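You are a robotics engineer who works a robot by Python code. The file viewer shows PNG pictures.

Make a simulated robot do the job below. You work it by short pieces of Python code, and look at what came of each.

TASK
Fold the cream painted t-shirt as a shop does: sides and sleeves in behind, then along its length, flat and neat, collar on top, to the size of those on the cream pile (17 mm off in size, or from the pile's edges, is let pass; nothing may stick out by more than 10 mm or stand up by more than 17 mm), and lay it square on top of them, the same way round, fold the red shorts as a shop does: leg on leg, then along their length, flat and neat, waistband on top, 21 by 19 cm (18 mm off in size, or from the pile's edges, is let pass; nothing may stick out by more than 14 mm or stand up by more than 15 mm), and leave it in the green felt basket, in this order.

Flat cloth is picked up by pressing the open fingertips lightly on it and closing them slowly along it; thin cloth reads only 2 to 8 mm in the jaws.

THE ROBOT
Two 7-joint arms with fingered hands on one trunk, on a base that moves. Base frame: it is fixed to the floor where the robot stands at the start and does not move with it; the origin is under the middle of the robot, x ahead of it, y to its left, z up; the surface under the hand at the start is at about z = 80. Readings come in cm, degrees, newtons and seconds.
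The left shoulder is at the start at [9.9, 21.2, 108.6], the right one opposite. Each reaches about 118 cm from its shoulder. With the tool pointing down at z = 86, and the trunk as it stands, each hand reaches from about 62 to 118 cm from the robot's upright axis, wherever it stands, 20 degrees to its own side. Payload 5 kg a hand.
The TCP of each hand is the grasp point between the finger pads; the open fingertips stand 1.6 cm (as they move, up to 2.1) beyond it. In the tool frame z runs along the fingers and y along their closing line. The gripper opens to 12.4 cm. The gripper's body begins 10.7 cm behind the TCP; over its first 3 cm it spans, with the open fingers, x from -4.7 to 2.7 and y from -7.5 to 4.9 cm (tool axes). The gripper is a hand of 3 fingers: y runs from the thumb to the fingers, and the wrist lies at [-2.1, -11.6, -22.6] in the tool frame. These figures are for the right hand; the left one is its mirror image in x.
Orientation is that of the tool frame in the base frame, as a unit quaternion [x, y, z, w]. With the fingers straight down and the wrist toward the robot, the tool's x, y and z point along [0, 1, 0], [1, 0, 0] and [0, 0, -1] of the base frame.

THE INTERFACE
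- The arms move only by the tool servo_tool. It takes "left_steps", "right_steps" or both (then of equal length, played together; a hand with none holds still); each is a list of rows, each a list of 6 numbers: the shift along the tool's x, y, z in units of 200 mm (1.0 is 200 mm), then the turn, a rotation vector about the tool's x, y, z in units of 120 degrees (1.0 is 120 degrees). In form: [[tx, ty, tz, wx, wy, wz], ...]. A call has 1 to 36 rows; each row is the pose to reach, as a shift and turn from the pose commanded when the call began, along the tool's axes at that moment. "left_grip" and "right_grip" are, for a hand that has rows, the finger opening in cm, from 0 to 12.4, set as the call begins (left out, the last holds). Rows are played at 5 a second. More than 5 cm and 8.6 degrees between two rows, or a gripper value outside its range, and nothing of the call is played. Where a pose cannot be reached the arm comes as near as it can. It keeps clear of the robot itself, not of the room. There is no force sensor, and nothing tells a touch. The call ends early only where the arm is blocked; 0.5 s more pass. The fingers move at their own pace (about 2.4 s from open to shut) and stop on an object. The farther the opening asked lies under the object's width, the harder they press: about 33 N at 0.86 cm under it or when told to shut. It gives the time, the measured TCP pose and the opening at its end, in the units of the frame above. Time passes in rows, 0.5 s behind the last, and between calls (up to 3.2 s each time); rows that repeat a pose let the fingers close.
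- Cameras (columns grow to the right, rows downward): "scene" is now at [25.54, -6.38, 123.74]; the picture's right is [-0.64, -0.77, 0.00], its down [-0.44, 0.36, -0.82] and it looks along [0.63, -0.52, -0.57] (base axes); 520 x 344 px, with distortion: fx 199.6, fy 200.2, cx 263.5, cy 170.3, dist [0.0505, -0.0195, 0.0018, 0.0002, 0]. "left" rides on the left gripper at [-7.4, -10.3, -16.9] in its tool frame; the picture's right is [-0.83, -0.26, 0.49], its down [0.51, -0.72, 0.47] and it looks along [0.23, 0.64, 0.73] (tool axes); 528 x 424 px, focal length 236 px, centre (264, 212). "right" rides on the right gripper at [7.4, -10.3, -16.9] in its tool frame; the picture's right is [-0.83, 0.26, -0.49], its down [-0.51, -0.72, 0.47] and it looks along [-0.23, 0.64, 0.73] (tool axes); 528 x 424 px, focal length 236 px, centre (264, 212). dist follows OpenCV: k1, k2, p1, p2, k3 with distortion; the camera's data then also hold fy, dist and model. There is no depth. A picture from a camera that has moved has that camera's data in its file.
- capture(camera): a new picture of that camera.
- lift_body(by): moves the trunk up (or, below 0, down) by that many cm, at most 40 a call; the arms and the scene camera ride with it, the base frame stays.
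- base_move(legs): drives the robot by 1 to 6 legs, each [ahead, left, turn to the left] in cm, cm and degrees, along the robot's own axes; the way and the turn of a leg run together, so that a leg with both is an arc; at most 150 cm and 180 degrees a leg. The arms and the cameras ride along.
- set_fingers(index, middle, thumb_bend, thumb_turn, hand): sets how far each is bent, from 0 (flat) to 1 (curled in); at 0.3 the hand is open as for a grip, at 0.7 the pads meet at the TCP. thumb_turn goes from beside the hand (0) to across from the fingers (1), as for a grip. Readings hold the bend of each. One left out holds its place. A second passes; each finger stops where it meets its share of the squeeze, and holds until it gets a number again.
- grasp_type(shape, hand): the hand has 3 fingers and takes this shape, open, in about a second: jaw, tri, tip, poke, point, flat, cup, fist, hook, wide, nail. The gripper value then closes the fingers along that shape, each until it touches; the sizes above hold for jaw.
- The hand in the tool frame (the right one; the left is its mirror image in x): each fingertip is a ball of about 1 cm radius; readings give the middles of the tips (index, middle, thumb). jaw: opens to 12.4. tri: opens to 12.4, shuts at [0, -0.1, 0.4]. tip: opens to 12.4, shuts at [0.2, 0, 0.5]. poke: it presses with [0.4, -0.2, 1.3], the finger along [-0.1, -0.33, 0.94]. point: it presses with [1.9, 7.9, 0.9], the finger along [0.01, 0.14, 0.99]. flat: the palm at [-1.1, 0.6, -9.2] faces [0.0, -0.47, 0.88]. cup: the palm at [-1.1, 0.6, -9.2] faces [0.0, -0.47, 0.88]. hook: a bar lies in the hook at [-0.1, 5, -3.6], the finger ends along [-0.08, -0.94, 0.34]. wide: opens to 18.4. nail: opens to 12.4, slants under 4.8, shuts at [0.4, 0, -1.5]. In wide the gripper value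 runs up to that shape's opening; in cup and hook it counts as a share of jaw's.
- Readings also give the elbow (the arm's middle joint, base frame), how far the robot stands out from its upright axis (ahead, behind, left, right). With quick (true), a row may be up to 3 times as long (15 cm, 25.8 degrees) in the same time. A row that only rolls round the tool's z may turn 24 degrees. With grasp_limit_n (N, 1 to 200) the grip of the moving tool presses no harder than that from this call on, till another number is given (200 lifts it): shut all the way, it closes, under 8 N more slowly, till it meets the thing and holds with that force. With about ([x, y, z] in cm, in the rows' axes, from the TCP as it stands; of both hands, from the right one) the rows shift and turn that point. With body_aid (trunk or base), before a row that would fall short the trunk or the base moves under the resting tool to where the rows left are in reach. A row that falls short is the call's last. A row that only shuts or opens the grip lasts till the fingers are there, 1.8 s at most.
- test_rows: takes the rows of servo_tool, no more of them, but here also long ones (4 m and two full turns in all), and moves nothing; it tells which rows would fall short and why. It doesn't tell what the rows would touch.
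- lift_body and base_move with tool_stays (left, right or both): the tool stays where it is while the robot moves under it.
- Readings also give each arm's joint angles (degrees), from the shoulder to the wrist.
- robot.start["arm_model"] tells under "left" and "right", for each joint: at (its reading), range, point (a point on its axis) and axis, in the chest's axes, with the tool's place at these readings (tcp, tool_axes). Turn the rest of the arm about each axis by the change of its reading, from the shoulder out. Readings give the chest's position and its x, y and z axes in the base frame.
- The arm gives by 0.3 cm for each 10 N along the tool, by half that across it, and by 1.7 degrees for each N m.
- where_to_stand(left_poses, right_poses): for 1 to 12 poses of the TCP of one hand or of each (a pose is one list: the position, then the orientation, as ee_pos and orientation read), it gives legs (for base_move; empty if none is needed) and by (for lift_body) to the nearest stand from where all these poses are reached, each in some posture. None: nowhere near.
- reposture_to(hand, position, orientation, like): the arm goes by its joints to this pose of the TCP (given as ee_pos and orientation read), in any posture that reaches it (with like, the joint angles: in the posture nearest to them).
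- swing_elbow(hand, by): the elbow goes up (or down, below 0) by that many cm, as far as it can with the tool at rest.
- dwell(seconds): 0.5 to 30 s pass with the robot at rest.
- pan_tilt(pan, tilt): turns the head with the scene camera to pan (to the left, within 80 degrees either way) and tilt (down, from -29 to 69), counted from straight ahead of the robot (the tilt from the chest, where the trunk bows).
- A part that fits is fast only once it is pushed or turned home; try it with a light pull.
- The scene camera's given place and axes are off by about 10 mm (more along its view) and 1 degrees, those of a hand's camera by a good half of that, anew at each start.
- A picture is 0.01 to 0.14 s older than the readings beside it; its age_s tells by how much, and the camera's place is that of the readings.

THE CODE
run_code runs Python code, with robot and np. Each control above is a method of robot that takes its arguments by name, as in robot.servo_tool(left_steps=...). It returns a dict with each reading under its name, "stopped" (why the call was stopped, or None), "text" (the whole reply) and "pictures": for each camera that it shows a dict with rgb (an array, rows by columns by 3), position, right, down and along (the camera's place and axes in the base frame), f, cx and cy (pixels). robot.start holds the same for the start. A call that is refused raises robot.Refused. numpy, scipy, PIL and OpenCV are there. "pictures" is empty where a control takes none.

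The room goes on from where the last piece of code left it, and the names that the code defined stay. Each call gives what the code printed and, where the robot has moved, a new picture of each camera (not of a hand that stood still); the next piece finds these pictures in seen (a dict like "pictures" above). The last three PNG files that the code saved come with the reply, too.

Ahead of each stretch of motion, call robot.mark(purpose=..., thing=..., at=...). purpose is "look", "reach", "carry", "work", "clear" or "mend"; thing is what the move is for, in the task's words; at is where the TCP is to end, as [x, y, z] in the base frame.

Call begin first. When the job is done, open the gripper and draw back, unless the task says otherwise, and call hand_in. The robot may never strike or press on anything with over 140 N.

Request:
begin()

```text
The code runs in /workdir/runs/start0.
t: 0.0
left_ee_pos: [84.78, -12.12, 112.04]
left_orientation: [0.708, 0.707, 0.0, 0.0]
left_gripper_width: 12.36
left_shape: jaw
left_bend: [0.3, 0.3, 0.3, 0.97]
left_fingertips: [[-0.9, 7.07, 0.42], [1.65, 7.08, 0.47], [-0.08, -7.12, 0.16]]
left_joint angles: [119.5, 1.3, -44.4, 79.9, 33.9, -112.1, 47.7]
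left_elbow: [57.79, 19.68, 105.37]
right_ee_pos: [43.12, -54.32, 104.57]
right_orientation: [0.707, 0.707, -0.002, 0.0]
right_gripper_width: 12.38
right_shape: jaw
right_bend: [0.3, 0.3, 0.3, 0.97]
right_fingertips: [[0.89, 7.13, 0.35], [-1.57, 7.22, 0.52], [-0.04, -7.23, 0.22]]
right_joint angles: [3.8, 67.3, 77.8, 130.2, 88.5, -100.3, 18.2]
right_elbow: [2.28, -66.67, 95.42]
trunk travel left (down, up): [-27.5, 28.8]
robot x, y, heading: [-0.05, -0.16, -0.0]
stands out: [94.4, 29.7, 29.4, 74.3]
chest position: [8.25, 0.09, 109.82]
chest axes: [[0.8074, 0.0, -0.59], [0.0, 1.0, 0.0], [0.59, 0.0, 0.8074]]
head pan, tilt: [-39.4, 35.1]
at 0 s; pictures: scene, right, left
```

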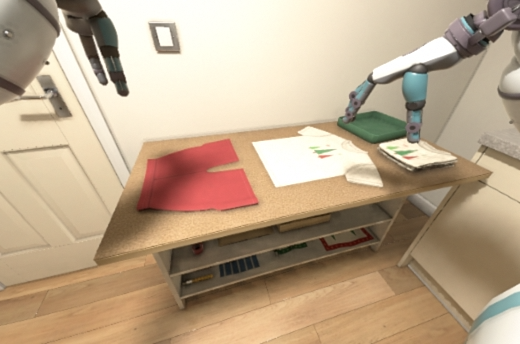

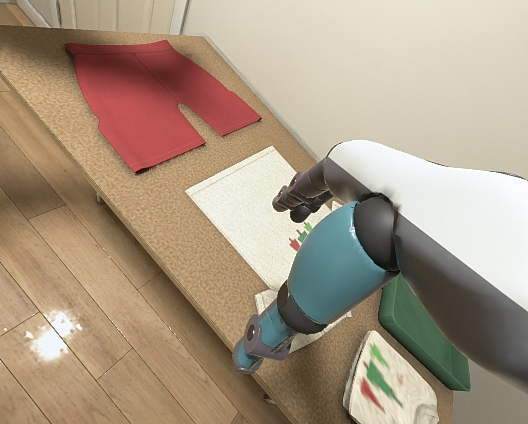

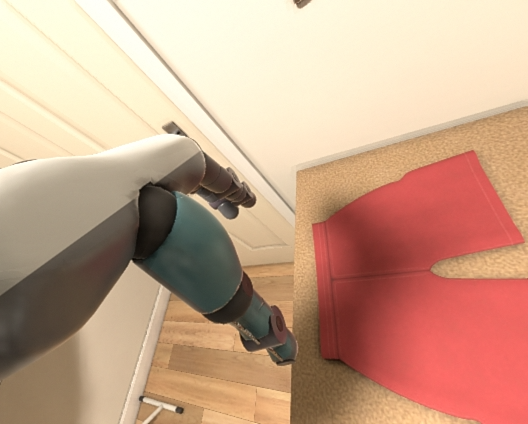

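```python
import numpy as np, cv2, json
from PIL import Image
s=robot.start
for k,v in s.items():
    if k=='pictures':
        for c,p in v.items():
            print(c,{a:(b if a!='rgb' else b.shape) for a,b in p.items()})
    elif k!='text': print(k,v)
for c,p in s['pictures'].items():
    Image.fromarray(p['rgb']).resize((p['rgb'].shape[1]*3,p['rgb'].shape[0]*3),Image.LANCZOS).save(f'{c}0.png')
print([m for m in dir(robot) if not m.startswith('_')])
```

```text
stopped None
t 0.0
left_ee_pos [84.78, -12.12, 112.04]
left_orientation [0.708, 0.707, 0.0, 0.0]
left_gripper_width 12.36
left_shape jaw
left_bend [0.3, 0.3, 0.3, 0.97]
left_fingertips [[-0.9, 7.07, 0.42], [1.65, 7.08, 0.47], [-0.08, -7.12, 0.16]]
left_joint angles [119.5, 1.3, -44.4, 79.9, 33.9, -112.1, 47.7]
left_elbow [57.79, 19.68, 105.37]
right_ee_pos [43.12, -54.32, 104.57]
right_orientation [0.707, 0.707, -0.002, 0.0]
right_gripper_width 12.38
right_shape jaw
right_bend [0.3, 0.3, 0.3, 0.97]
right_fingertips [[0.89, 7.13, 0.35], [-1.57, 7.22, 0.52], [-0.04, -7.23, 0.22]]
right_joint angles [3.8, 67.3, 77.8, 130.2, 88.5, -100.3, 18.2]
right_elbow [2.28, -66.67, 95.42]
trunk travel left (down, up) [-27.5, 28.8]
robot x, y, heading [-0.05, -0.16, -0.0]
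stands out [94.4, 29.7, 29.4, 74.3]
chest position [8.25, 0.09, 109.82]
chest axes [[0.8074, 0.0, -0.59], [0.0, 1.0, 0.0], [0.59, 0.0, 0.8074]]
head pan, tilt [-39.4, 35.1]
scene {'position': array([ 25.54,  -6.38, 123.74]), 'right': array([-0.6353, -0.7722,  0.    ]), 'down': array([-0.4436,  0.3649, -0.8186]), 'along': array([ 0.6321, -0.5201, -0.5744]), 'f': 199.6, 'cx': 263.5, 'cy': 170.3, 'fy': 200.2, 'dist': array([ 0.0505, -0.0195,  0.0018,  0.0002,  0.    ]), 'model': 'radial', 'age_s': 0.045, 'rgb': (344, 520, 3)}
right {'position': array([ 32.75, -47.05, 121.39]), 'right': array([ 0.2612, -0.8306,  0.4917]), 'down': array([-0.722 , -0.5063, -0.4717]), 'along': array([ 0.6408, -0.2318, -0.7319]), 'f': 236.0, 'cx': 264.0, 'cy': 212.0, 'age_s': 0.022, 'rgb': (424, 528, 3)}
left {'position': array([ 74.61, -19.46, 128.86]), 'right': array([-0.2609, -0.8309, -0.4916]), 'down': array([-0.7232,  0.5056, -0.4706]), 'along': array([ 0.6396,  0.2327, -0.7327]), 'f': 236.0, 'cx': 264.0, 'cy': 212.0, 'age_s': 0.023, 'rgb': (424, 528, 3)}
arm_model {'left': {'at': [119.45, 1.29, -44.43, 79.85, 33.93, -112.1, 47.68], 'range': [[-66.0, 170.0], [-23.0, 147.0], [-147.0, 147.0], [2.0, 144.0], [-164.0, 164.0], [-115.0, 115.0], [-172.0, 172.0]], 'point': [[2.0, 12.79, 0.0], [2.0, 21.17, 0.0], [14.49, 21.5, 7.05], [42.43, 19.74, 25.78], [43.2, 10.58, 37.1], [37.83, -9.98, 58.31], [43.1, -9.98, 56.71]], 'axis': [[0.0, -1.0, 0.0], [-0.4917, 0.0, 0.8708], [-0.8705, -0.0226, -0.4916], [0.3582, -0.7139, -0.6016], [0.1787, 0.6849, -0.7064], [-0.2142, -0.6736, -0.7074], [-0.957, -0.0004, 0.2902]], 'slides': [False, False, False, False, False, False, False], 'tcp': [60.48, -12.11, 46.93], 'tool_axes': [[-0.0005, 1.0, -0.0003], [0.8077, 0.0006, 0.5897], [0.5897, 0.0, -0.8077]]}, 'right': {'at':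 [3.78, 67.26, 77.8, 130.25, 88.45, -100.33, 18.21], 'range': [[-66.0, 170.0], [-23.0, 147.0], [-147.0, 147.0], [2.0, 144.0], [-164.0, 164.0], [-115.0, 115.0], [-172.0, 172.0]], 'point': [[2.0, -12.8, 0.0], [2.0, -21.17, 0.0], [2.37, -34.41, -5.54], [3.76, -66.65, -15.18], [5.58, -65.71, -0.74], [8.56, -56.48, 27.68], [13.82, -56.48, 26.09]], 'axis': [[0.0, -1.0, 0.0], [-0.9978, 0.0, -0.066], [0.0255, -0.9222, -0.3858], [-0.9882, -0.0817, 0.1299], [0.099, 0.3074, 0.9464], [0.0905, -0.9499, 0.2991], [0.9571, 0.0, -0.2897]], 'slides': [False, False, False, False, False, False, False], 'tcp': [31.21, -54.34, 16.31], 'tool_axes': [[0.0, 1.0, 0.0], [0.8074, 0.0, 0.5901], [0.5901, 0.0, -0.8074]]}}
['Refused', 'start']
at 0 s; pictures: scene0.png, right0.png, left0.png
```

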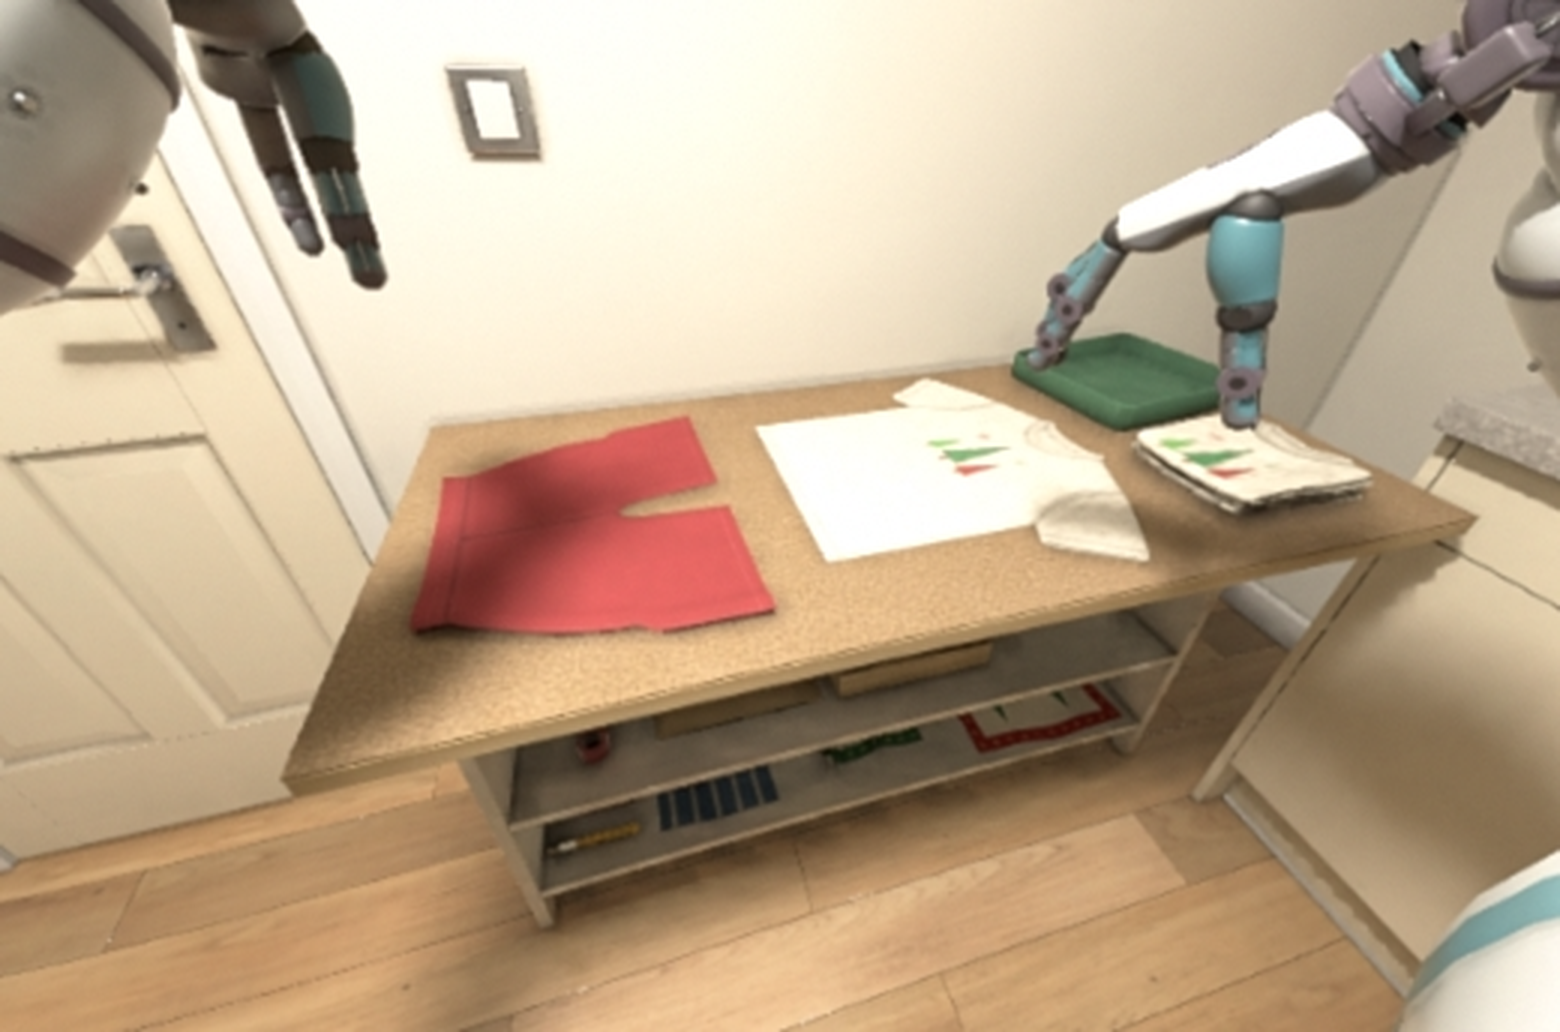

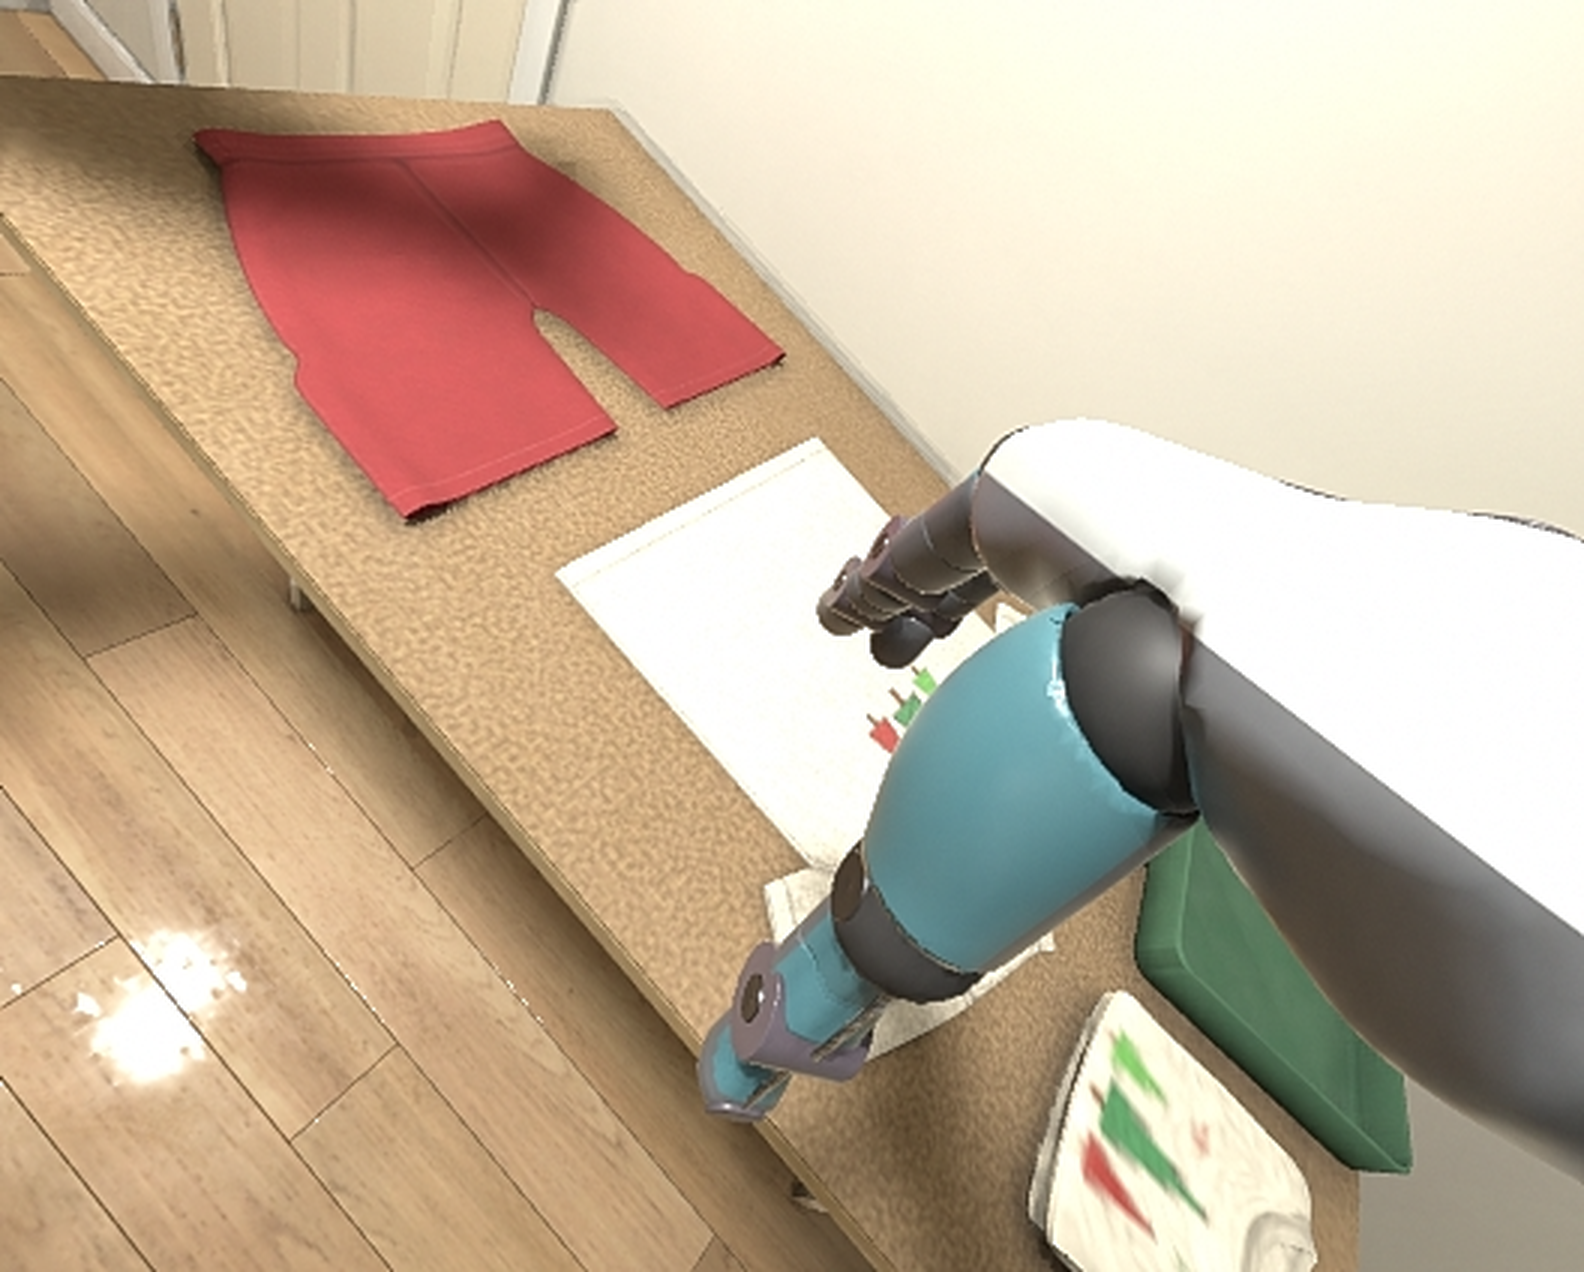

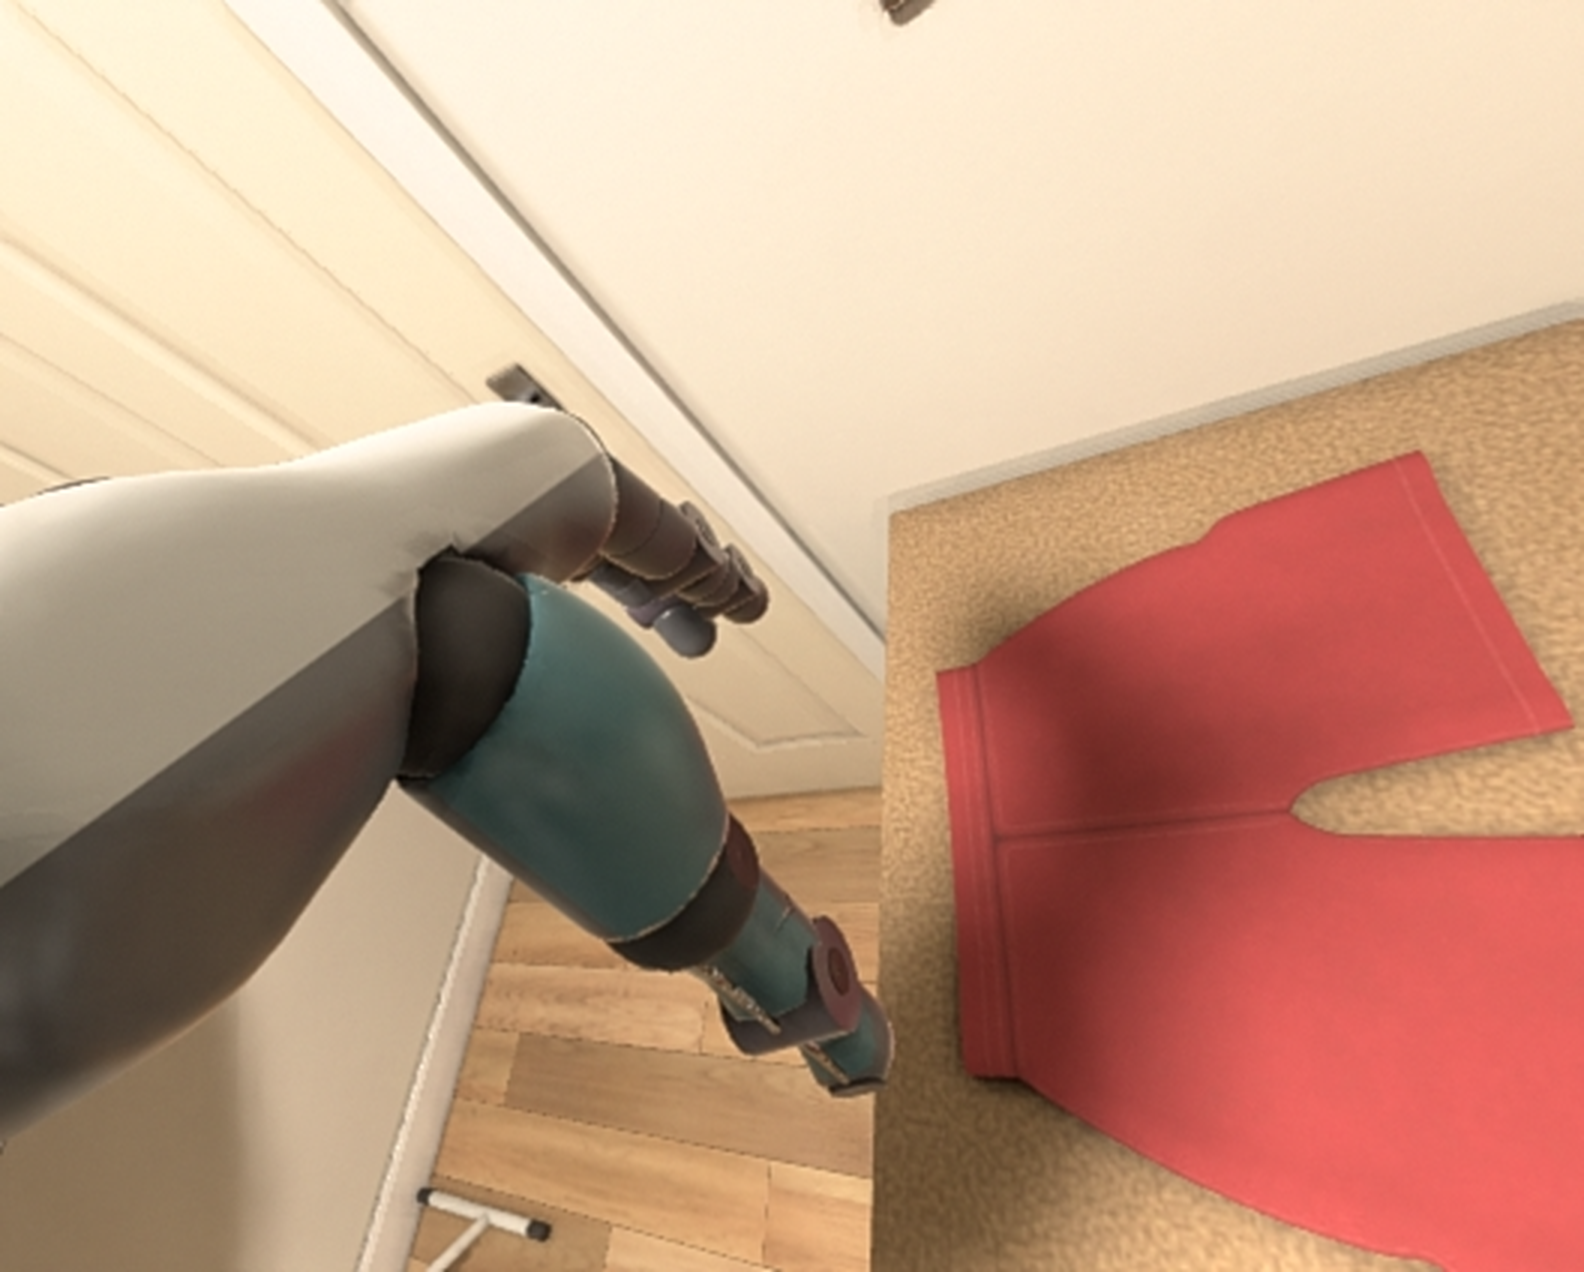

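```python
from scipy.spatial.transform import Rotation as R
def camR(p): return np.array([p['right'],p['down'],p['along']],float)
def proj(p,X):
    X=np.asarray(X,float); c=(X-p['position'])@camR(p).T
    x=c[...,0]/c[...,2]; y=c[...,1]/c[...,2]
    if 'dist' in p and p['dist'] is not None:
        k1,k2,p1,p2,k3=p['dist']; r2=x*x+y*y
        r2c=np.minimum(r2,3.5)
        rad=1+k1*r2c+k2*r2c**2+k3*r2c**3
        x,y=x*rad+2*p1*x*y+p2*(r2+2*x*x), y*rad+p1*(r2+2*y*y)+2*p2*x*y
    u=p['f']*x+p['cx']; v=p.get('fy',p['f'])*y+p['cy']
    u=np.where(c[...,2]>0,u,-1e4); v=np.where(c[...,2]>0,v,-1e4)
    return np.stack([u,v],-1)
def ray(p,uv):
    u,v=uv; x=(u-p['cx'])/p['f']; y=(v-p['cy'])/p.get('fy',p['f'])
    if 'dist' in p and p['dist'] is not None:
        k1,k2,p1,p2,k3=p['dist']; x0,y0=x,y
        for _ in range(30):
            r2=x*x+y*y; rad=1+k1*r2+k2*r2**2+k3*r2**3
            x,y=(x0-2*p1*x*y-p2*(r2+2*x*x))/rad,(y0-p1*(r2+2*y*y)-2*p2*x*y)/rad
    d=camR(p).T@np.array([x,y,1.]); return d/np.linalg.norm(d)
def hit(p,uv,z):
    d=ray(p,uv); o=np.array(p['position']); return o+d*(z-o[2])/d[2]
def tri(obs):
    A=np.zeros((3,3));b=np.zeros(3)
    for p,uv in obs:
        d=ray(p,uv);M=np.eye(3)-np.outer(d,d);A+=M;b+=M@p['position']
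    X=np.linalg.solve(A,b)
    return X,[np.round(proj(p,X)-np.array(uv),1) for p,uv in obs]
P=s['pictures']
def d3(u,v): return ((u+.5)/3-.5,(v+.5)/3-.5)
pts={'wfar':dict(scene=(444,478),right=(499,121),left=(937,672)),
'wnear':dict(scene=(414,629),right=(194,133),left=(968,1076)),
'crotch':dict(scene=(620,513),right=(536,311),left=(1290,809)),
'farout':dict(scene=(689,417),right=(785,355),left=(1421,451)),
'farin':dict(scene=(717,483),right=(668,407),left=(1574,727)),
'nearin':dict(scene=(728,506),right=(616,430)),
'nearout':dict(scene=(774,609),right=(407,518)),
'tabFL':dict(scene=(431,428),right=(610,110),left=(890,514)),
'hemfar':dict(scene=(756,427),right=(818,438)),
'hemnear':dict(scene=(829,560),right=(556,572))}
for k,o in pts.items():
    X,r=tri([(P[c],d3(*uv)) for c,uv in o.items()]); print(k,X.round(1),r)
for uv in [(431,428),(285,779),(1475,517),(1010,367)]: print(hit(P['scene'],d3(*uv),80).round(1))
```

```text
wfar [104.9 -14.3  81.8] [array([1.5, 1.6]), array([ 1.1, -2.5]), array([-1. ,  0.4])]
wnear [80.  -5.  80.8] [array([1.8, 1.2]), array([ 0. , -2.3]), array([-1. , -0.4])]
crotch [ 86.1 -28.8  80.1] [array([0.7, 1.5]), array([ 1.1, -2.3]), array([0.3, 0.1])]
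farout [101.9 -48.6  81.1] [array([0.5, 1.3]), array([ 1.1, -1.9]), array([0.1, 0.1])]
farin [ 84.1 -42.   80.5] [array([0.7, 0.7]), array([-0. , -1.3]), array([-0.2, -0.8])]
nearin [ 78.4 -39.9  80.5] [array([0.7, 1.2]), array([ 0.9, -2.1])]
nearout [ 60.8 -33.3  80.3] [array([0.6, 0.8]), array([ 0.7, -1.4])]
tabFL [124.4 -17.2  80.2] [array([1.7, 1.6]), array([ 0.2, -2.4]), array([-0.9, -0.5])]
hemfar [ 93.5 -55.4  80.6] [array([0.5, 1. ]), array([ 0.9, -1.6])]
hemnear [ 62.7 -42.6  80.7] [array([0.5, 0.7]), array([ 0.6, -1.3])]
[127.  -17.1  80. ]
[71.   6.4 80. ]
[  20.1 -109.9   80. ]
[  84.3 -109.    80. ]
at 0 s; pictures: none, as the robot has not moved
```

```python
TH=np.radians(-23.5)
def Tm(th): return np.array([[np.cos(th),-np.sin(th),0],[np.sin(th),np.cos(th),0],[0,0,1]])
# table frame: a (ahead), b (left); world = Tm(TH) @ [a,b,z]
def W(a,b,z=80): return Tm(TH)@np.array([a,b,z],float)
def T(X): return Tm(TH).T@np.asarray(X,float)
def ortho(p,a0,a1,b0,b1,z=80.3,sc=10,grid=5,gamma=1.0,name=None,marks=(),lo=None,hi=None):
    # picture up = +a, picture left = +b
    H=int((a1-a0)*sc);Wd=int((b1-b0)*sc)
    aa=a1-(np.arange(H)+.5)/sc; bb=b1-(np.arange(Wd)+.5)/sc
    A,B=np.meshgrid(aa,bb,indexing='ij')
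    X=np.stack([A,B,np.full_like(A,z)],-1)@Tm(TH).T
    uv=proj(p,X).astype(np.float32)
    im=cv2.remap(p['rgb'],uv[...,0],uv[...,1],cv2.INTER_CUBIC)
    if lo is not None: im=np.clip((im.astype(float)-lo)/(hi-lo)*255,0,255).astype(np.uint8)
    if gamma!=1: im=(255*(im/255.)**gamma).astype(np.uint8)
    im=np.ascontiguousarray(im)
    if grid:
        ov=im.copy()
        for a in np.arange(np.ceil(a0/grid)*grid,a1,grid):
            y=int((a1-a)*sc);cv2.line(ov,(0,y),(Wd,y),(0,0,255),1)
        for b in np.arange(np.ceil(b0/grid)*grid,b1,grid):
            x=int((b1-b)*sc);cv2.line(ov,(x,0),(x,H),(0,0,255),1)
        im=cv2.addWeighted(ov,.25,im,.75,0)
        for a in np.arange(np.ceil(a0/grid)*grid,a1,grid):
            y=int((a1-a)*sc);cv2.putText(im,f'{a:g}',(2,y-2),0,.45,(0,0,200),1,cv2.LINE_AA)
        for b in np.arange(np.ceil(b0/grid)*grid,b1,grid):
            x=int((b1-b)*sc);cv2.putText(im,f'{b:g}',(x+2,12),0,.45,(0,0,200),1,cv2.LINE_AA)
    for m in marks:
        cv2.drawMarker(im,(int((b1-m[1])*sc),int((a1-m[0])*sc)),(255,0,255),cv2.MARKER_CROSS,12,1)
    if name: Image.fromarray(im).save(name)
    return im
ortho(P['scene'],50,135,-105,45,name='o_scene.png');
ortho(P['right'],50,135,-105,45,name='o_right.png');
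ortho(P['left'],50,135,-105,45,name='o_left.png');
```

```text
at 0 s; pictures: o_scene.png, o_right.png, o_left.png
```

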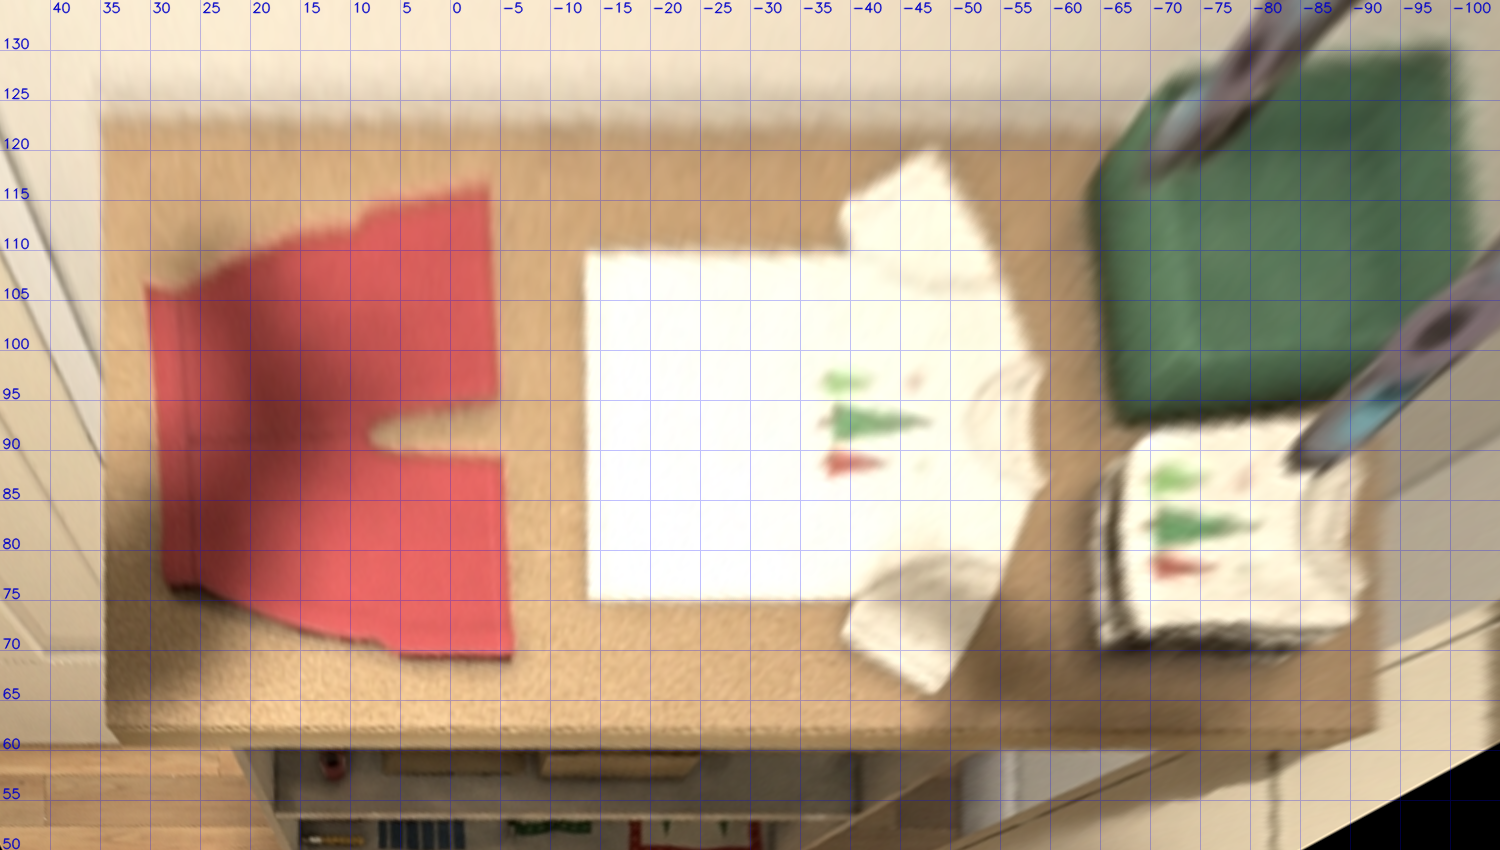

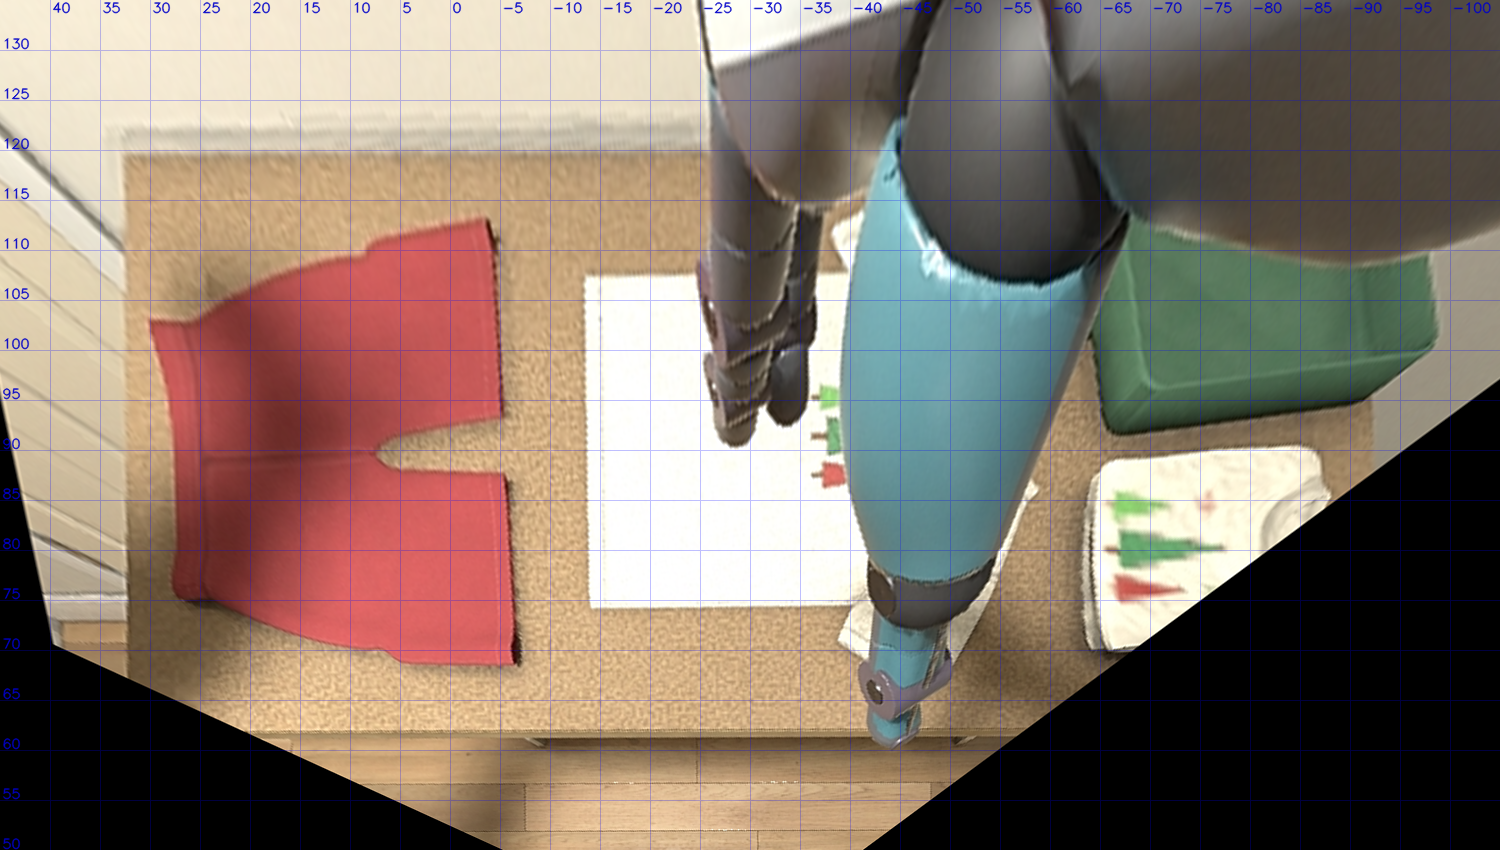

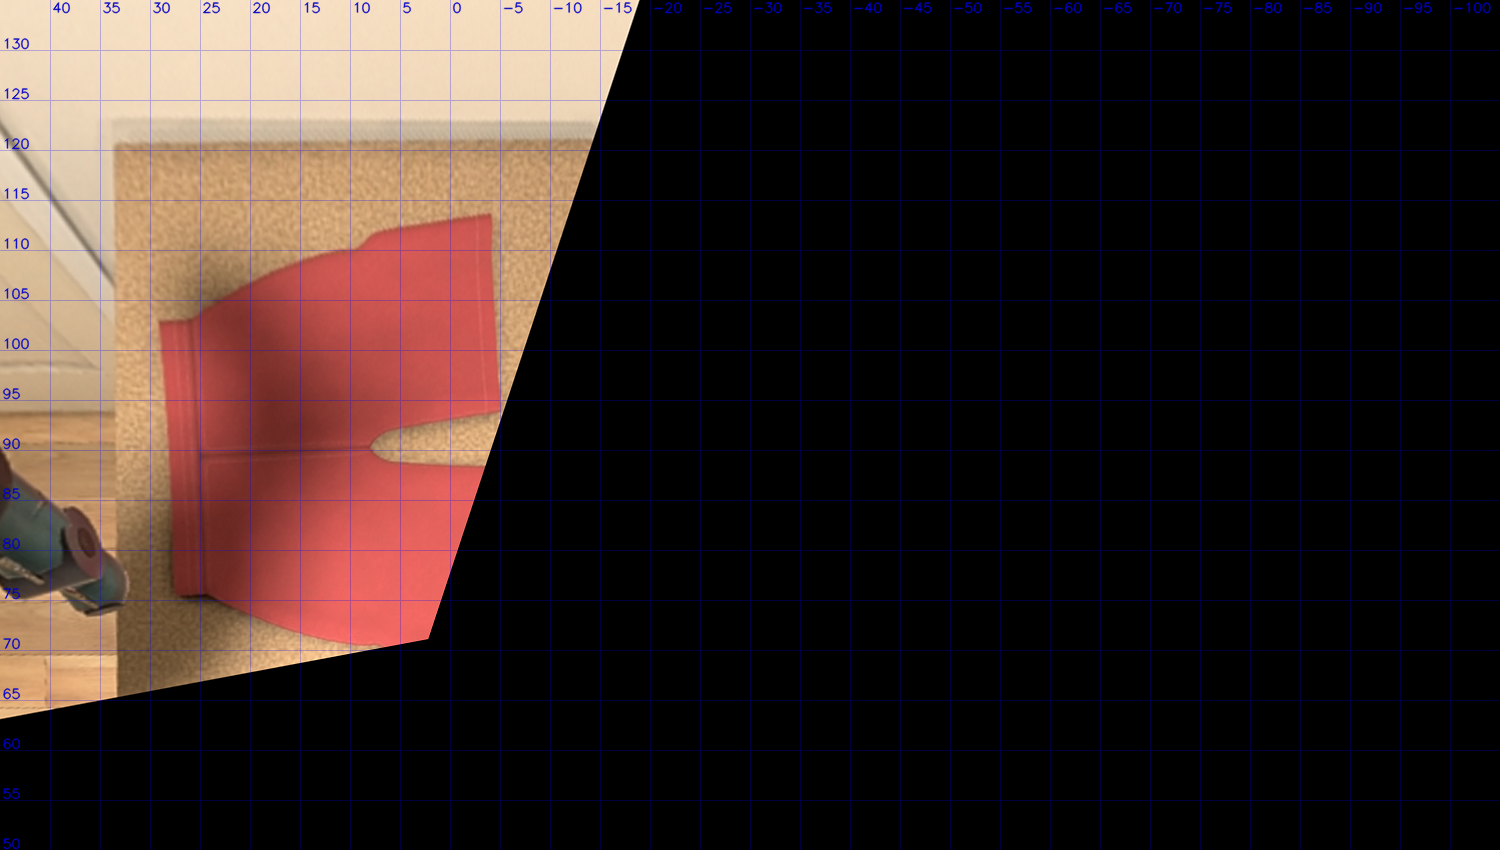

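```python
import time,datetime
p=P['scene']
for nm,uv in dict(cabfoot=(1197,797),cabfoot2=(1228,790),cabfoot3=(1408,1003),tableg1=(548,925),tableg2=(1128,757),skirt=(1300,650),door=(290,795),door2=(20,860)).items():
    print(nm,T(hit(p,d3(*uv),0)).round(1))
for z in (80,85,90,92):
    print(z,[T(hit(p,d3(*uv),z)).round(1) for uv in [(1445,400),(1435,420),(1559,470),(1559,440),(1500,385)]])
print(T(s['right_elbow']),T(s['left_elbow']),T(s['right_ee_pos']),T(s['left_ee_pos']))
AM=s['arm_model']
def fk(h,q):
    m=AM[h]; Rr=np.eye(3); t=np.zeros(3); pts=[];axs=[]
    for i in range(7):
        pt=Rr@np.array(m['point'][i])+t; ax=Rr@np.array(m['axis'][i]); ax/=np.linalg.norm(ax)
        pts.append(pt);axs.append(ax)
        Ri=R.from_rotvec(ax*np.radians(q[i]-m['at'][i])).as_matrix()
        Rr=Ri@Rr; t=Ri@(t-pt)+pt
    return Rr@np.array(m['tcp'])+t, Rr@np.array(m['tool_axes']).T, np.array(pts), np.array(axs)
C0=np.array(s['chest axes']).T; c0=np.array(s['chest position'])
for h in ('left','right'):
    x,Rm,pts,axs=fk(h,AM[h]['at']); print(h,(C0@x+c0).round(2)); print((pts@C0.T+c0).round(1))
```

```text
cabfoot [ 71.6 -97.9   0. ]
cabfoot2 [  71.2 -105.4    0. ]
cabfoot3 [  33.9 -103.     0. ]
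tableg1 [84.  33.2  0. ]
tableg2 [ 83.  -90.6   0. ]
skirt [  97.5 -156.6    0. ]
door [125.   86.4  -0. ]
door2 [124.4 132.4   0. ]
80 [array([  87.5, -126.4,   80. ]), array([  82.6, -116.8,   80. ]), array([  67. , -116.7,   80. ]), array([  72.8, -127.5,   80. ]), array([  89.3, -142.5,   80. ])]
85 [array([  80.4, -111.5,   85. ]), array([  76.1, -102.9,   85. ]), array([  62.3, -102.9,   85. ]), array([  67.5, -112.4,   85. ]), array([  82.1, -125.7,   85. ])]
90 [array([ 73.4, -96.5,  90. ]), array([ 69.6, -89.1,  90. ]), array([ 57.6, -89. ,  90. ]), array([ 62.1, -97.4,  90. ]), array([  74.8, -108.9,   90. ])]
92 [array([ 70.6, -90.5,  92. ]), array([ 67. , -83.5,  92. ]), array([ 55.7, -83.5,  92. ]), array([ 60. , -91.3,  92. ]), array([  72. , -102.2,   92. ])]
[ 28.67549739 -60.23124728  95.42      ] [ 45.14952002  41.09145096 105.37      ] [ 61.20367983 -32.62064339 104.57      ] [ 82.58119182  22.69117796 112.04      ]
left [ 84.77 -12.02 112.03]
[[  9.9  12.9 108.6]
 [  9.9  21.3 108.6]
 [ 24.1  21.6 107. ]
 [ 57.7  19.8 105.6]
 [ 65.   10.7 114.3]
 [ 73.2  -9.9 134.6]
 [ 76.5  -9.9 130.2]]
right [ 43.07 -54.25 104.57]
[[  9.9 -12.7 108.6]
 [  9.9 -21.1 108.6]
 [  6.9 -34.3 103.9]
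 [  2.3 -66.6  95.3]
 [ 12.3 -65.6 105.9]
 [ 31.5 -56.4 127.1]
 [ 34.8 -56.4 122.7]]
at 0 s; pictures: none, as the robot has not moved
```

```python
from scipy.optimize import least_squares
RD=np.array([[0,1,0],[1,0,0],[0,0,-1.]]).T   # columns = tool x,y,z in table frame
def Rt(yaw=0,pitch=0,roll=0):
    # table-frame orientation. pitch>0: tips point away from the wrist side (toward +tool y); yaw>0: turn left
    return R.from_euler('z',yaw,degrees=True).as_matrix()@RD@R.from_euler('x',-pitch,degrees=True).as_matrix()@R.from_euler('y',roll,degrees=True).as_matrix()
def Rw(*a,**k): return Tm(TH)@Rt(*a,**k)
print(Rt(0,30)[:,2])
def pose(a,b,z,yaw=0,pitch=0,roll=0): return list(W(a,b,z))+list(R.from_matrix(Rw(yaw,pitch,roll)).as_quat())
def ik(h,Xc,Rc,q0,w=0.002):
    rg=np.array(AM[h]['range']); q0=np.clip(q0,rg[:,0]+.5,rg[:,1]-.5); mid=rg.mean(1); half=(rg[:,1]-rg[:,0])/2
    def f(q):
        x,Rm,_,_=fk(h,q)
        return np.r_[x-Xc,np.degrees(R.from_matrix(Rm.T@Rc).as_rotvec())*.5,w*(q-q0),0.3*((q-mid)/half)**4]
    r=least_squares(f,q0,bounds=(rg[:,0],rg[:,1]))
    q=r.x; return q,np.linalg.norm(r.fun[:6]),np.min(np.minimum(q-rg[:,0],rg[:,1]-q))
def chest_at(a,b,hd,dz=0,C=C0,c=c0):
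    M=Tm(np.radians(hd)); return M@C, M@c+np.array([a,b,dz])
def evalp(h,lst,ch,q):
    C,c=ch
    for p_ in lst:
        q,e,m=ik(h,C.T@(np.array(p_[:3])-c),C.T@Rt(*p_[3:]),q)
        el=C@fk(h,q)[2][3]+c
        print(h,p_,q.round(0),'err %.1f marg %.0f'%(e,m),el.round(0))
Lp=[(81,-17,82,0,0),(97,-17,98,0,0),(81,-17,82,0,30),(101,-17,82,0,0),(85,-17,98,0,0),(101,-17,82,0,-30),(98,-36,82,-90,0),(98,-36,108,-90,0),(87,-86,108,-90,0),(87,-64,87,-90,0)]
Rp=[(81,-53,82,0,0),(97,-53,98,0,0),(81,-53,82,0,30),(101,-53,82,0,0),(85,-53,98,0,0),(101,-53,82,0,-30),(84,-36,82,90,0),(84,-36,108,90,0),(73,-86,108,90,0),(73,-64,87,90,0)]
for dz in (0,18):
    print('dz',dz)
    ch=chest_at(12,-42,0,dz)
    evalp('left',Lp,ch,np.array(AM['left']['at'])); evalp('right',Rp,ch,np.array(AM['right']['at']))
print(robot.where_to_stand(left_poses=[pose(*p_) for p_ in Lp],right_poses=[pose(*p_) for p_ in Rp]))
```

```text
[ 0.5        0.        -0.8660254]
dz 0
left (81, -17, 82, 0, 0) [ 93.  63. -57. 126.  49. -81.  58.] err 0.0 marg 18 [44. 20. 97.]
left (97, -17, 98, 0, 0) [119.  50. -66. 100.  62. -83.  45.] err 0.0 marg 32 [ 55.  14. 106.]
left (81, -17, 82, 0, 30) [ 89.  71. -70. 137.   6. -66.  81.] err 0.0 marg 7 [38. 23. 98.]
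left (101, -17, 82, 0, 0) [107.  48. -68.  94.  52. -72.  45.] err 0.0 marg 43 [55. 12. 99.]
left (85, -17, 98, 0, 0) [123.  61. -70. 119.  66. -85.  55.] err 0.0 marg 25 [ 48.  19. 108.]
left (101, -17, 82, 0, -30) [122.  36. -84.  67.  82. -86.  31.] err 0.0 marg 29 [ 62.   5. 106.]
left (98, -36, 82, -90, 0) [111.  30. -67.  73. 101. -76. -53.] err 0.0 marg 39 [64.  0. 98.]
left (98, -36, 108, -90, 0) [130.  27. -68.  65. 111. -89. -46.] err 0.0 marg 26 [ 66.  -2. 113.]
left (87, -86, 108, -90, 0) [138. -18. -76.  41. 108. -73. -30.] err 0.0 marg 5 [ 65. -39. 119.]
left (87, -64, 87, -90, 0) [118.  13. -78.  82.  96. -65. -25.] err 0.0 marg 36 [ 69. -14. 103.]
right (81, -53, 82, 0, 0) [-38. 133.  66. 126.  53. -69.  89.] err 0.0 marg 14 [ 56. -96. 117.]
right (97, -53, 98, 0, 0) [-34. 141.  77.  99.  72. -69.  65.] err 0.0 marg 6 [ 59. -91. 121.]
right (81, -53, 82, 0, 30) [-44. 133.  58. 137.   8. -82. 110.] err 0.0 marg 7 [ 57. -96. 113.]
right (101, -53, 82, 0, 0) [-45. 144.  73.  94.  61. -60.  69.] err 0.0 marg 3 [ 62. -89. 114.]
right (85, -53, 98, 0, 0) [-27. 134.  74. 118.  72. -73.  76.] err 0.0 marg 13 [ 54. -95. 124.]
right (101, -53, 82, 0, -30) [-55. 147.  90.  77.  84. -79.  45.] err 3.7 marg 0 [ 64. -86. 108.]
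right (84, -36, 82, 90, 0) [-57. 147.  89.  98. 105. -55. -31.] err 0.2 marg 0 [ 64. -86. 106.]
right (84, -36, 108, 90, 0) [-35. 147.  90.  94. 124. -64. -30.] err 1.6 marg 0 [ 62. -86. 122.]
right (73, -86, 108, 90, 0) [-20. 104.  76.  96. 135. -93. -63.] err 0.0 marg 22 [  35. -109.  116.]
right (73, -64, 87, 90, 0) [-30. 114.  62. 116. 126. -55. -54.] err 0.0 marg 28 [  43. -105.  116.]
dz 18
left (81, -17, 82, 0, 0) [ 72.  58. -54. 119.  31. -70.  57.] err 0.0 marg 25 [ 40.  18. 105.]
left (97, -17, 98, 0, 0) [ 97.  49. -58. 101.  47. -76.  45.] err 0.0 marg 39 [ 52.  13. 112.]
left (81, -17, 82, 0, 30) [ 59.  62. -57. 125. -17. -56.  84.] err 0.0 marg 19 [ 33.  20. 104.]
left (101, -17, 82, 0, 0) [ 86.  42. -56.  88.  38. -64.  41.] err 0.0 marg 51 [ 52.   9. 104.]
left (85, -17, 98, 0, 0) [ 95.  60. -60. 120.  47. -78.  56.] err 0.0 marg 24 [ 46.  19. 114.]
left (101, -17, 82, 0, -30) [104.  32. -71.  61.  67. -80.  27.] err 0.0 marg 35 [ 61.   2. 112.]
left (98, -36, 82, -90, 0) [ 96.  25. -61.  65.  91. -72. -62.] err 0.0 marg 43 [ 61.  -3. 106.]
left (98, -36, 108, -90, 0) [115.  29. -65.  73. 102. -81. -49.] err 0.0 marg 34 [ 65.  -0. 120.]
left (87, -86, 108, -90, 0) [124. -15. -79.  51.  98. -64. -28.] err 0.0 marg 8 [ 67. -36. 126.]
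left (87, -64, 87, -90, 0) [106.  12. -81.  77.  88. -57. -32.] err 0.0 marg 35 [ 67. -14. 111.]
right (81, -53, 82, 0, 0) [-52. 138.  58. 119.  33. -63. 100.] err 0.0 marg 9 [ 60. -93. 126.]
right (97, -53, 98, 0, 0) [-44. 141.  69. 101.  58. -60.  75.] err 0.0 marg 6 [ 61. -90. 132.]
right (81, -53, 82, 0, 30) [-59. 140.  49. 124.  -9. -82. 122.] err 0.0 marg 7 [ 60. -92. 121.]
right (101, -53, 82, 0, 0) [-58. 147.  68.  87.  48. -51.  77.] err 0.0 marg 0 [ 64. -86. 123.]
right (85, -53, 98, 0, 0) [-40. 136.  65. 120.  52. -66.  87.] err 0.0 marg 11 [ 58. -94. 134.]
right (101, -53, 82, 0, -30) [-66. 147.  87.  75.  76. -67.  46.] err 5.2 marg 0 [ 63. -86. 118.]
right (84, -36, 82, 90, 0) [-66. 147.  80.  94. 101. -40. -39.] err 2.0 marg 0 [ 63. -86. 117.]
right (84, -36, 108, 90, 0) [-50. 147.  89.  98. 111. -58. -30.] err 0.2 marg 0 [ 64. -86. 129.]
right (73, -86, 108, 90, 0) [-29.  99.  67. 102. 129. -78. -73.] err 0.0 marg 35 [  33. -110.  130.]
right (73, -64, 87, 90, 0) [-40. 120.  50. 112. 124. -38. -65.] err 0.0 marg 26 [  48. -103.  131.]
{'stopped': None, 'text': 'legs: [[7.5, -60.0, 0.0], [0.0, 0.0, -15.0]]\nby: 20.0', 'legs': [[7.5, -60.0, 0.0], [0.0, 0.0, -15.0]], 'by': 20.0, 'pictures': {}}
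at 0 s; pictures: scene
```

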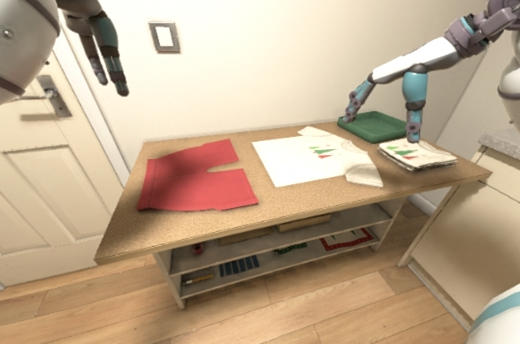

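```python
LOG=[]; PICS=[]
def st(r,full=False):
    global S
    S=r; LOG.append({k:v for k,v in r.items() if k!='pictures'})
    for c,p in r.get('pictures',{}).items(): PICS.append((len(LOG)-1,c,p))
    print('t',r.get('t'),'stopped',r.get('stopped'))
    for h in ('left','right'):
        if h+'_ee_pos' in r:
            Rm=Tm(TH).T@R.from_quat(r[h+'_orientation']).as_matrix()
            print(h,T(r[h+'_ee_pos']).round(2),'z',Rm[:,2].round(2),'y',Rm[:,1].round(2),'w',r[h+'_gripper_width'],'q',r[h+'_joint angles'],'elb',T(r[h+'_elbow']).round(0))
    if full: print(r['text'])
    return r
def up(p,name,k=3,box=None,lo=None,hi=None,gamma=1):
    im=p['rgb']
    if box: im=im[box[1]:box[3],box[0]:box[2]]
    if lo is not None: im=np.clip((im.astype(float)-lo)/(hi-lo)*255,0,255).astype(np.uint8)
    if gamma!=1: im=(255*(im/255.)**gamma).astype(np.uint8)
    Image.fromarray(im).resize((im.shape[1]*k,im.shape[0]*k),Image.LANCZOS).save(name)
st(s)
robot.mark(purpose='look',thing='room beside the table and the cream pile',at=[43,-54,124])
r=st(robot.lift_body(by=20),True)
r=st(robot.pan_tilt(pan=-70,tilt=35))
up(r['pictures']['scene'],'a.png')
```

```text
t 0.0 stopped None
left [ 82.58  22.69 112.04] z [ 0.  0. -1.] y [0.92 0.4  0.  ] w 12.36 q [119.5, 1.3, -44.4, 79.9, 33.9, -112.1, 47.7] elb [ 45.  41. 105.]
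right [ 61.2  -32.62 104.57] z [-0. -0. -1.] y [ 0.92  0.4  -0.  ] w 12.38 q [3.8, 67.3, 77.8, 130.2, 88.5, -100.3, 18.2] elb [ 29. -60.  95.]
t 3.0 stopped None
left [ 82.72  22.75 131.85] z [-0.  0. -1.] y [ 0.92  0.4  -0.  ] w 12.36 q [102.4, -7.1, -31.7, 72.2, 17.3, -111.6, 35.0] elb [ 43.  34. 123.]
right [ 61.41 -32.53 124.39] z [-0.01 -0.   -1.  ] y [ 0.92  0.4  -0.01] w 12.36 q [15.0, 66.9, 56.1, 127.3, 82.3, -106.6, 18.3] elb [ 32. -59. 113.]
t: 3.0
left_ee_pos: [84.93, -12.12, 131.85]
left_orientation: [0.708, 0.707, 0.001, -0.001]
left_gripper_width: 12.36
left_shape: jaw
left_bend: [0.3, 0.3, 0.3, 0.97]
left_fingertips: [[-0.9, 7.07, 0.42], [1.65, 7.08, 0.47], [-0.08, -7.12, 0.16]]
left_joint angles: [102.4, -7.1, -31.7, 72.2, 17.3, -111.6, 35.0]
left_elbow: [53.2, 13.51, 122.7]
right_ee_pos: [43.34, -54.32, 124.39]
right_orientation: [0.707, 0.707, -0.002, -0.002]
right_gripper_width: 12.36
right_shape: jaw
right_bend: [0.3, 0.3, 0.3, 0.97]
right_fingertips: [[0.89, 7.13, 0.35], [-1.57, 7.22, 0.52], [-0.04, -7.23, 0.22]]
right_joint angles: [15.0, 66.9, 56.1, 127.3, 82.3, -106.6, 18.3]
right_elbow: [5.82, -66.47, 112.54]
trunk travel left (down, up): [-47.5, 8.8]
robot x, y, heading: [-0.04, -0.16, -0.0]
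stands out: [94.5, 26.0, 28.5, 74.6]
chest position: [4.25, -0.08, 129.19]
chest axes: [[0.9207, 0.0002, -0.3902], [-0.0001, 1.0, 0.0003], [0.3902, -0.0002, 0.9207]]
head pan, tilt: [-39.4, 35.1]
t 4.4 stopped None
left [ 82.71  22.8  131.89] z [ 0.  0. -1.] y [0.92 0.4  0.  ] w 12.36 q [102.3, -7.0, -31.7, 72.4, 17.3, -111.7, 35.0] elb [ 43.  34. 122.]
right [ 61.17 -32.55 124.51] z [ 0.  0. -1.] y [0.92 0.4  0.  ] w 12.36 q [15.0, 67.0, 56.2, 127.3, 82.3, -106.6, 18.3] elb [ 32. -59. 113.]
Traceback (most recent call last):
  File "code6", line 24, in <module>
    up(r['pictures']['scene'],'a.png')
       ~~~~~~~~~~~~~^^^^^^^^^
KeyError: 'scene'
at 4 s; pictures: scene, right, left
```

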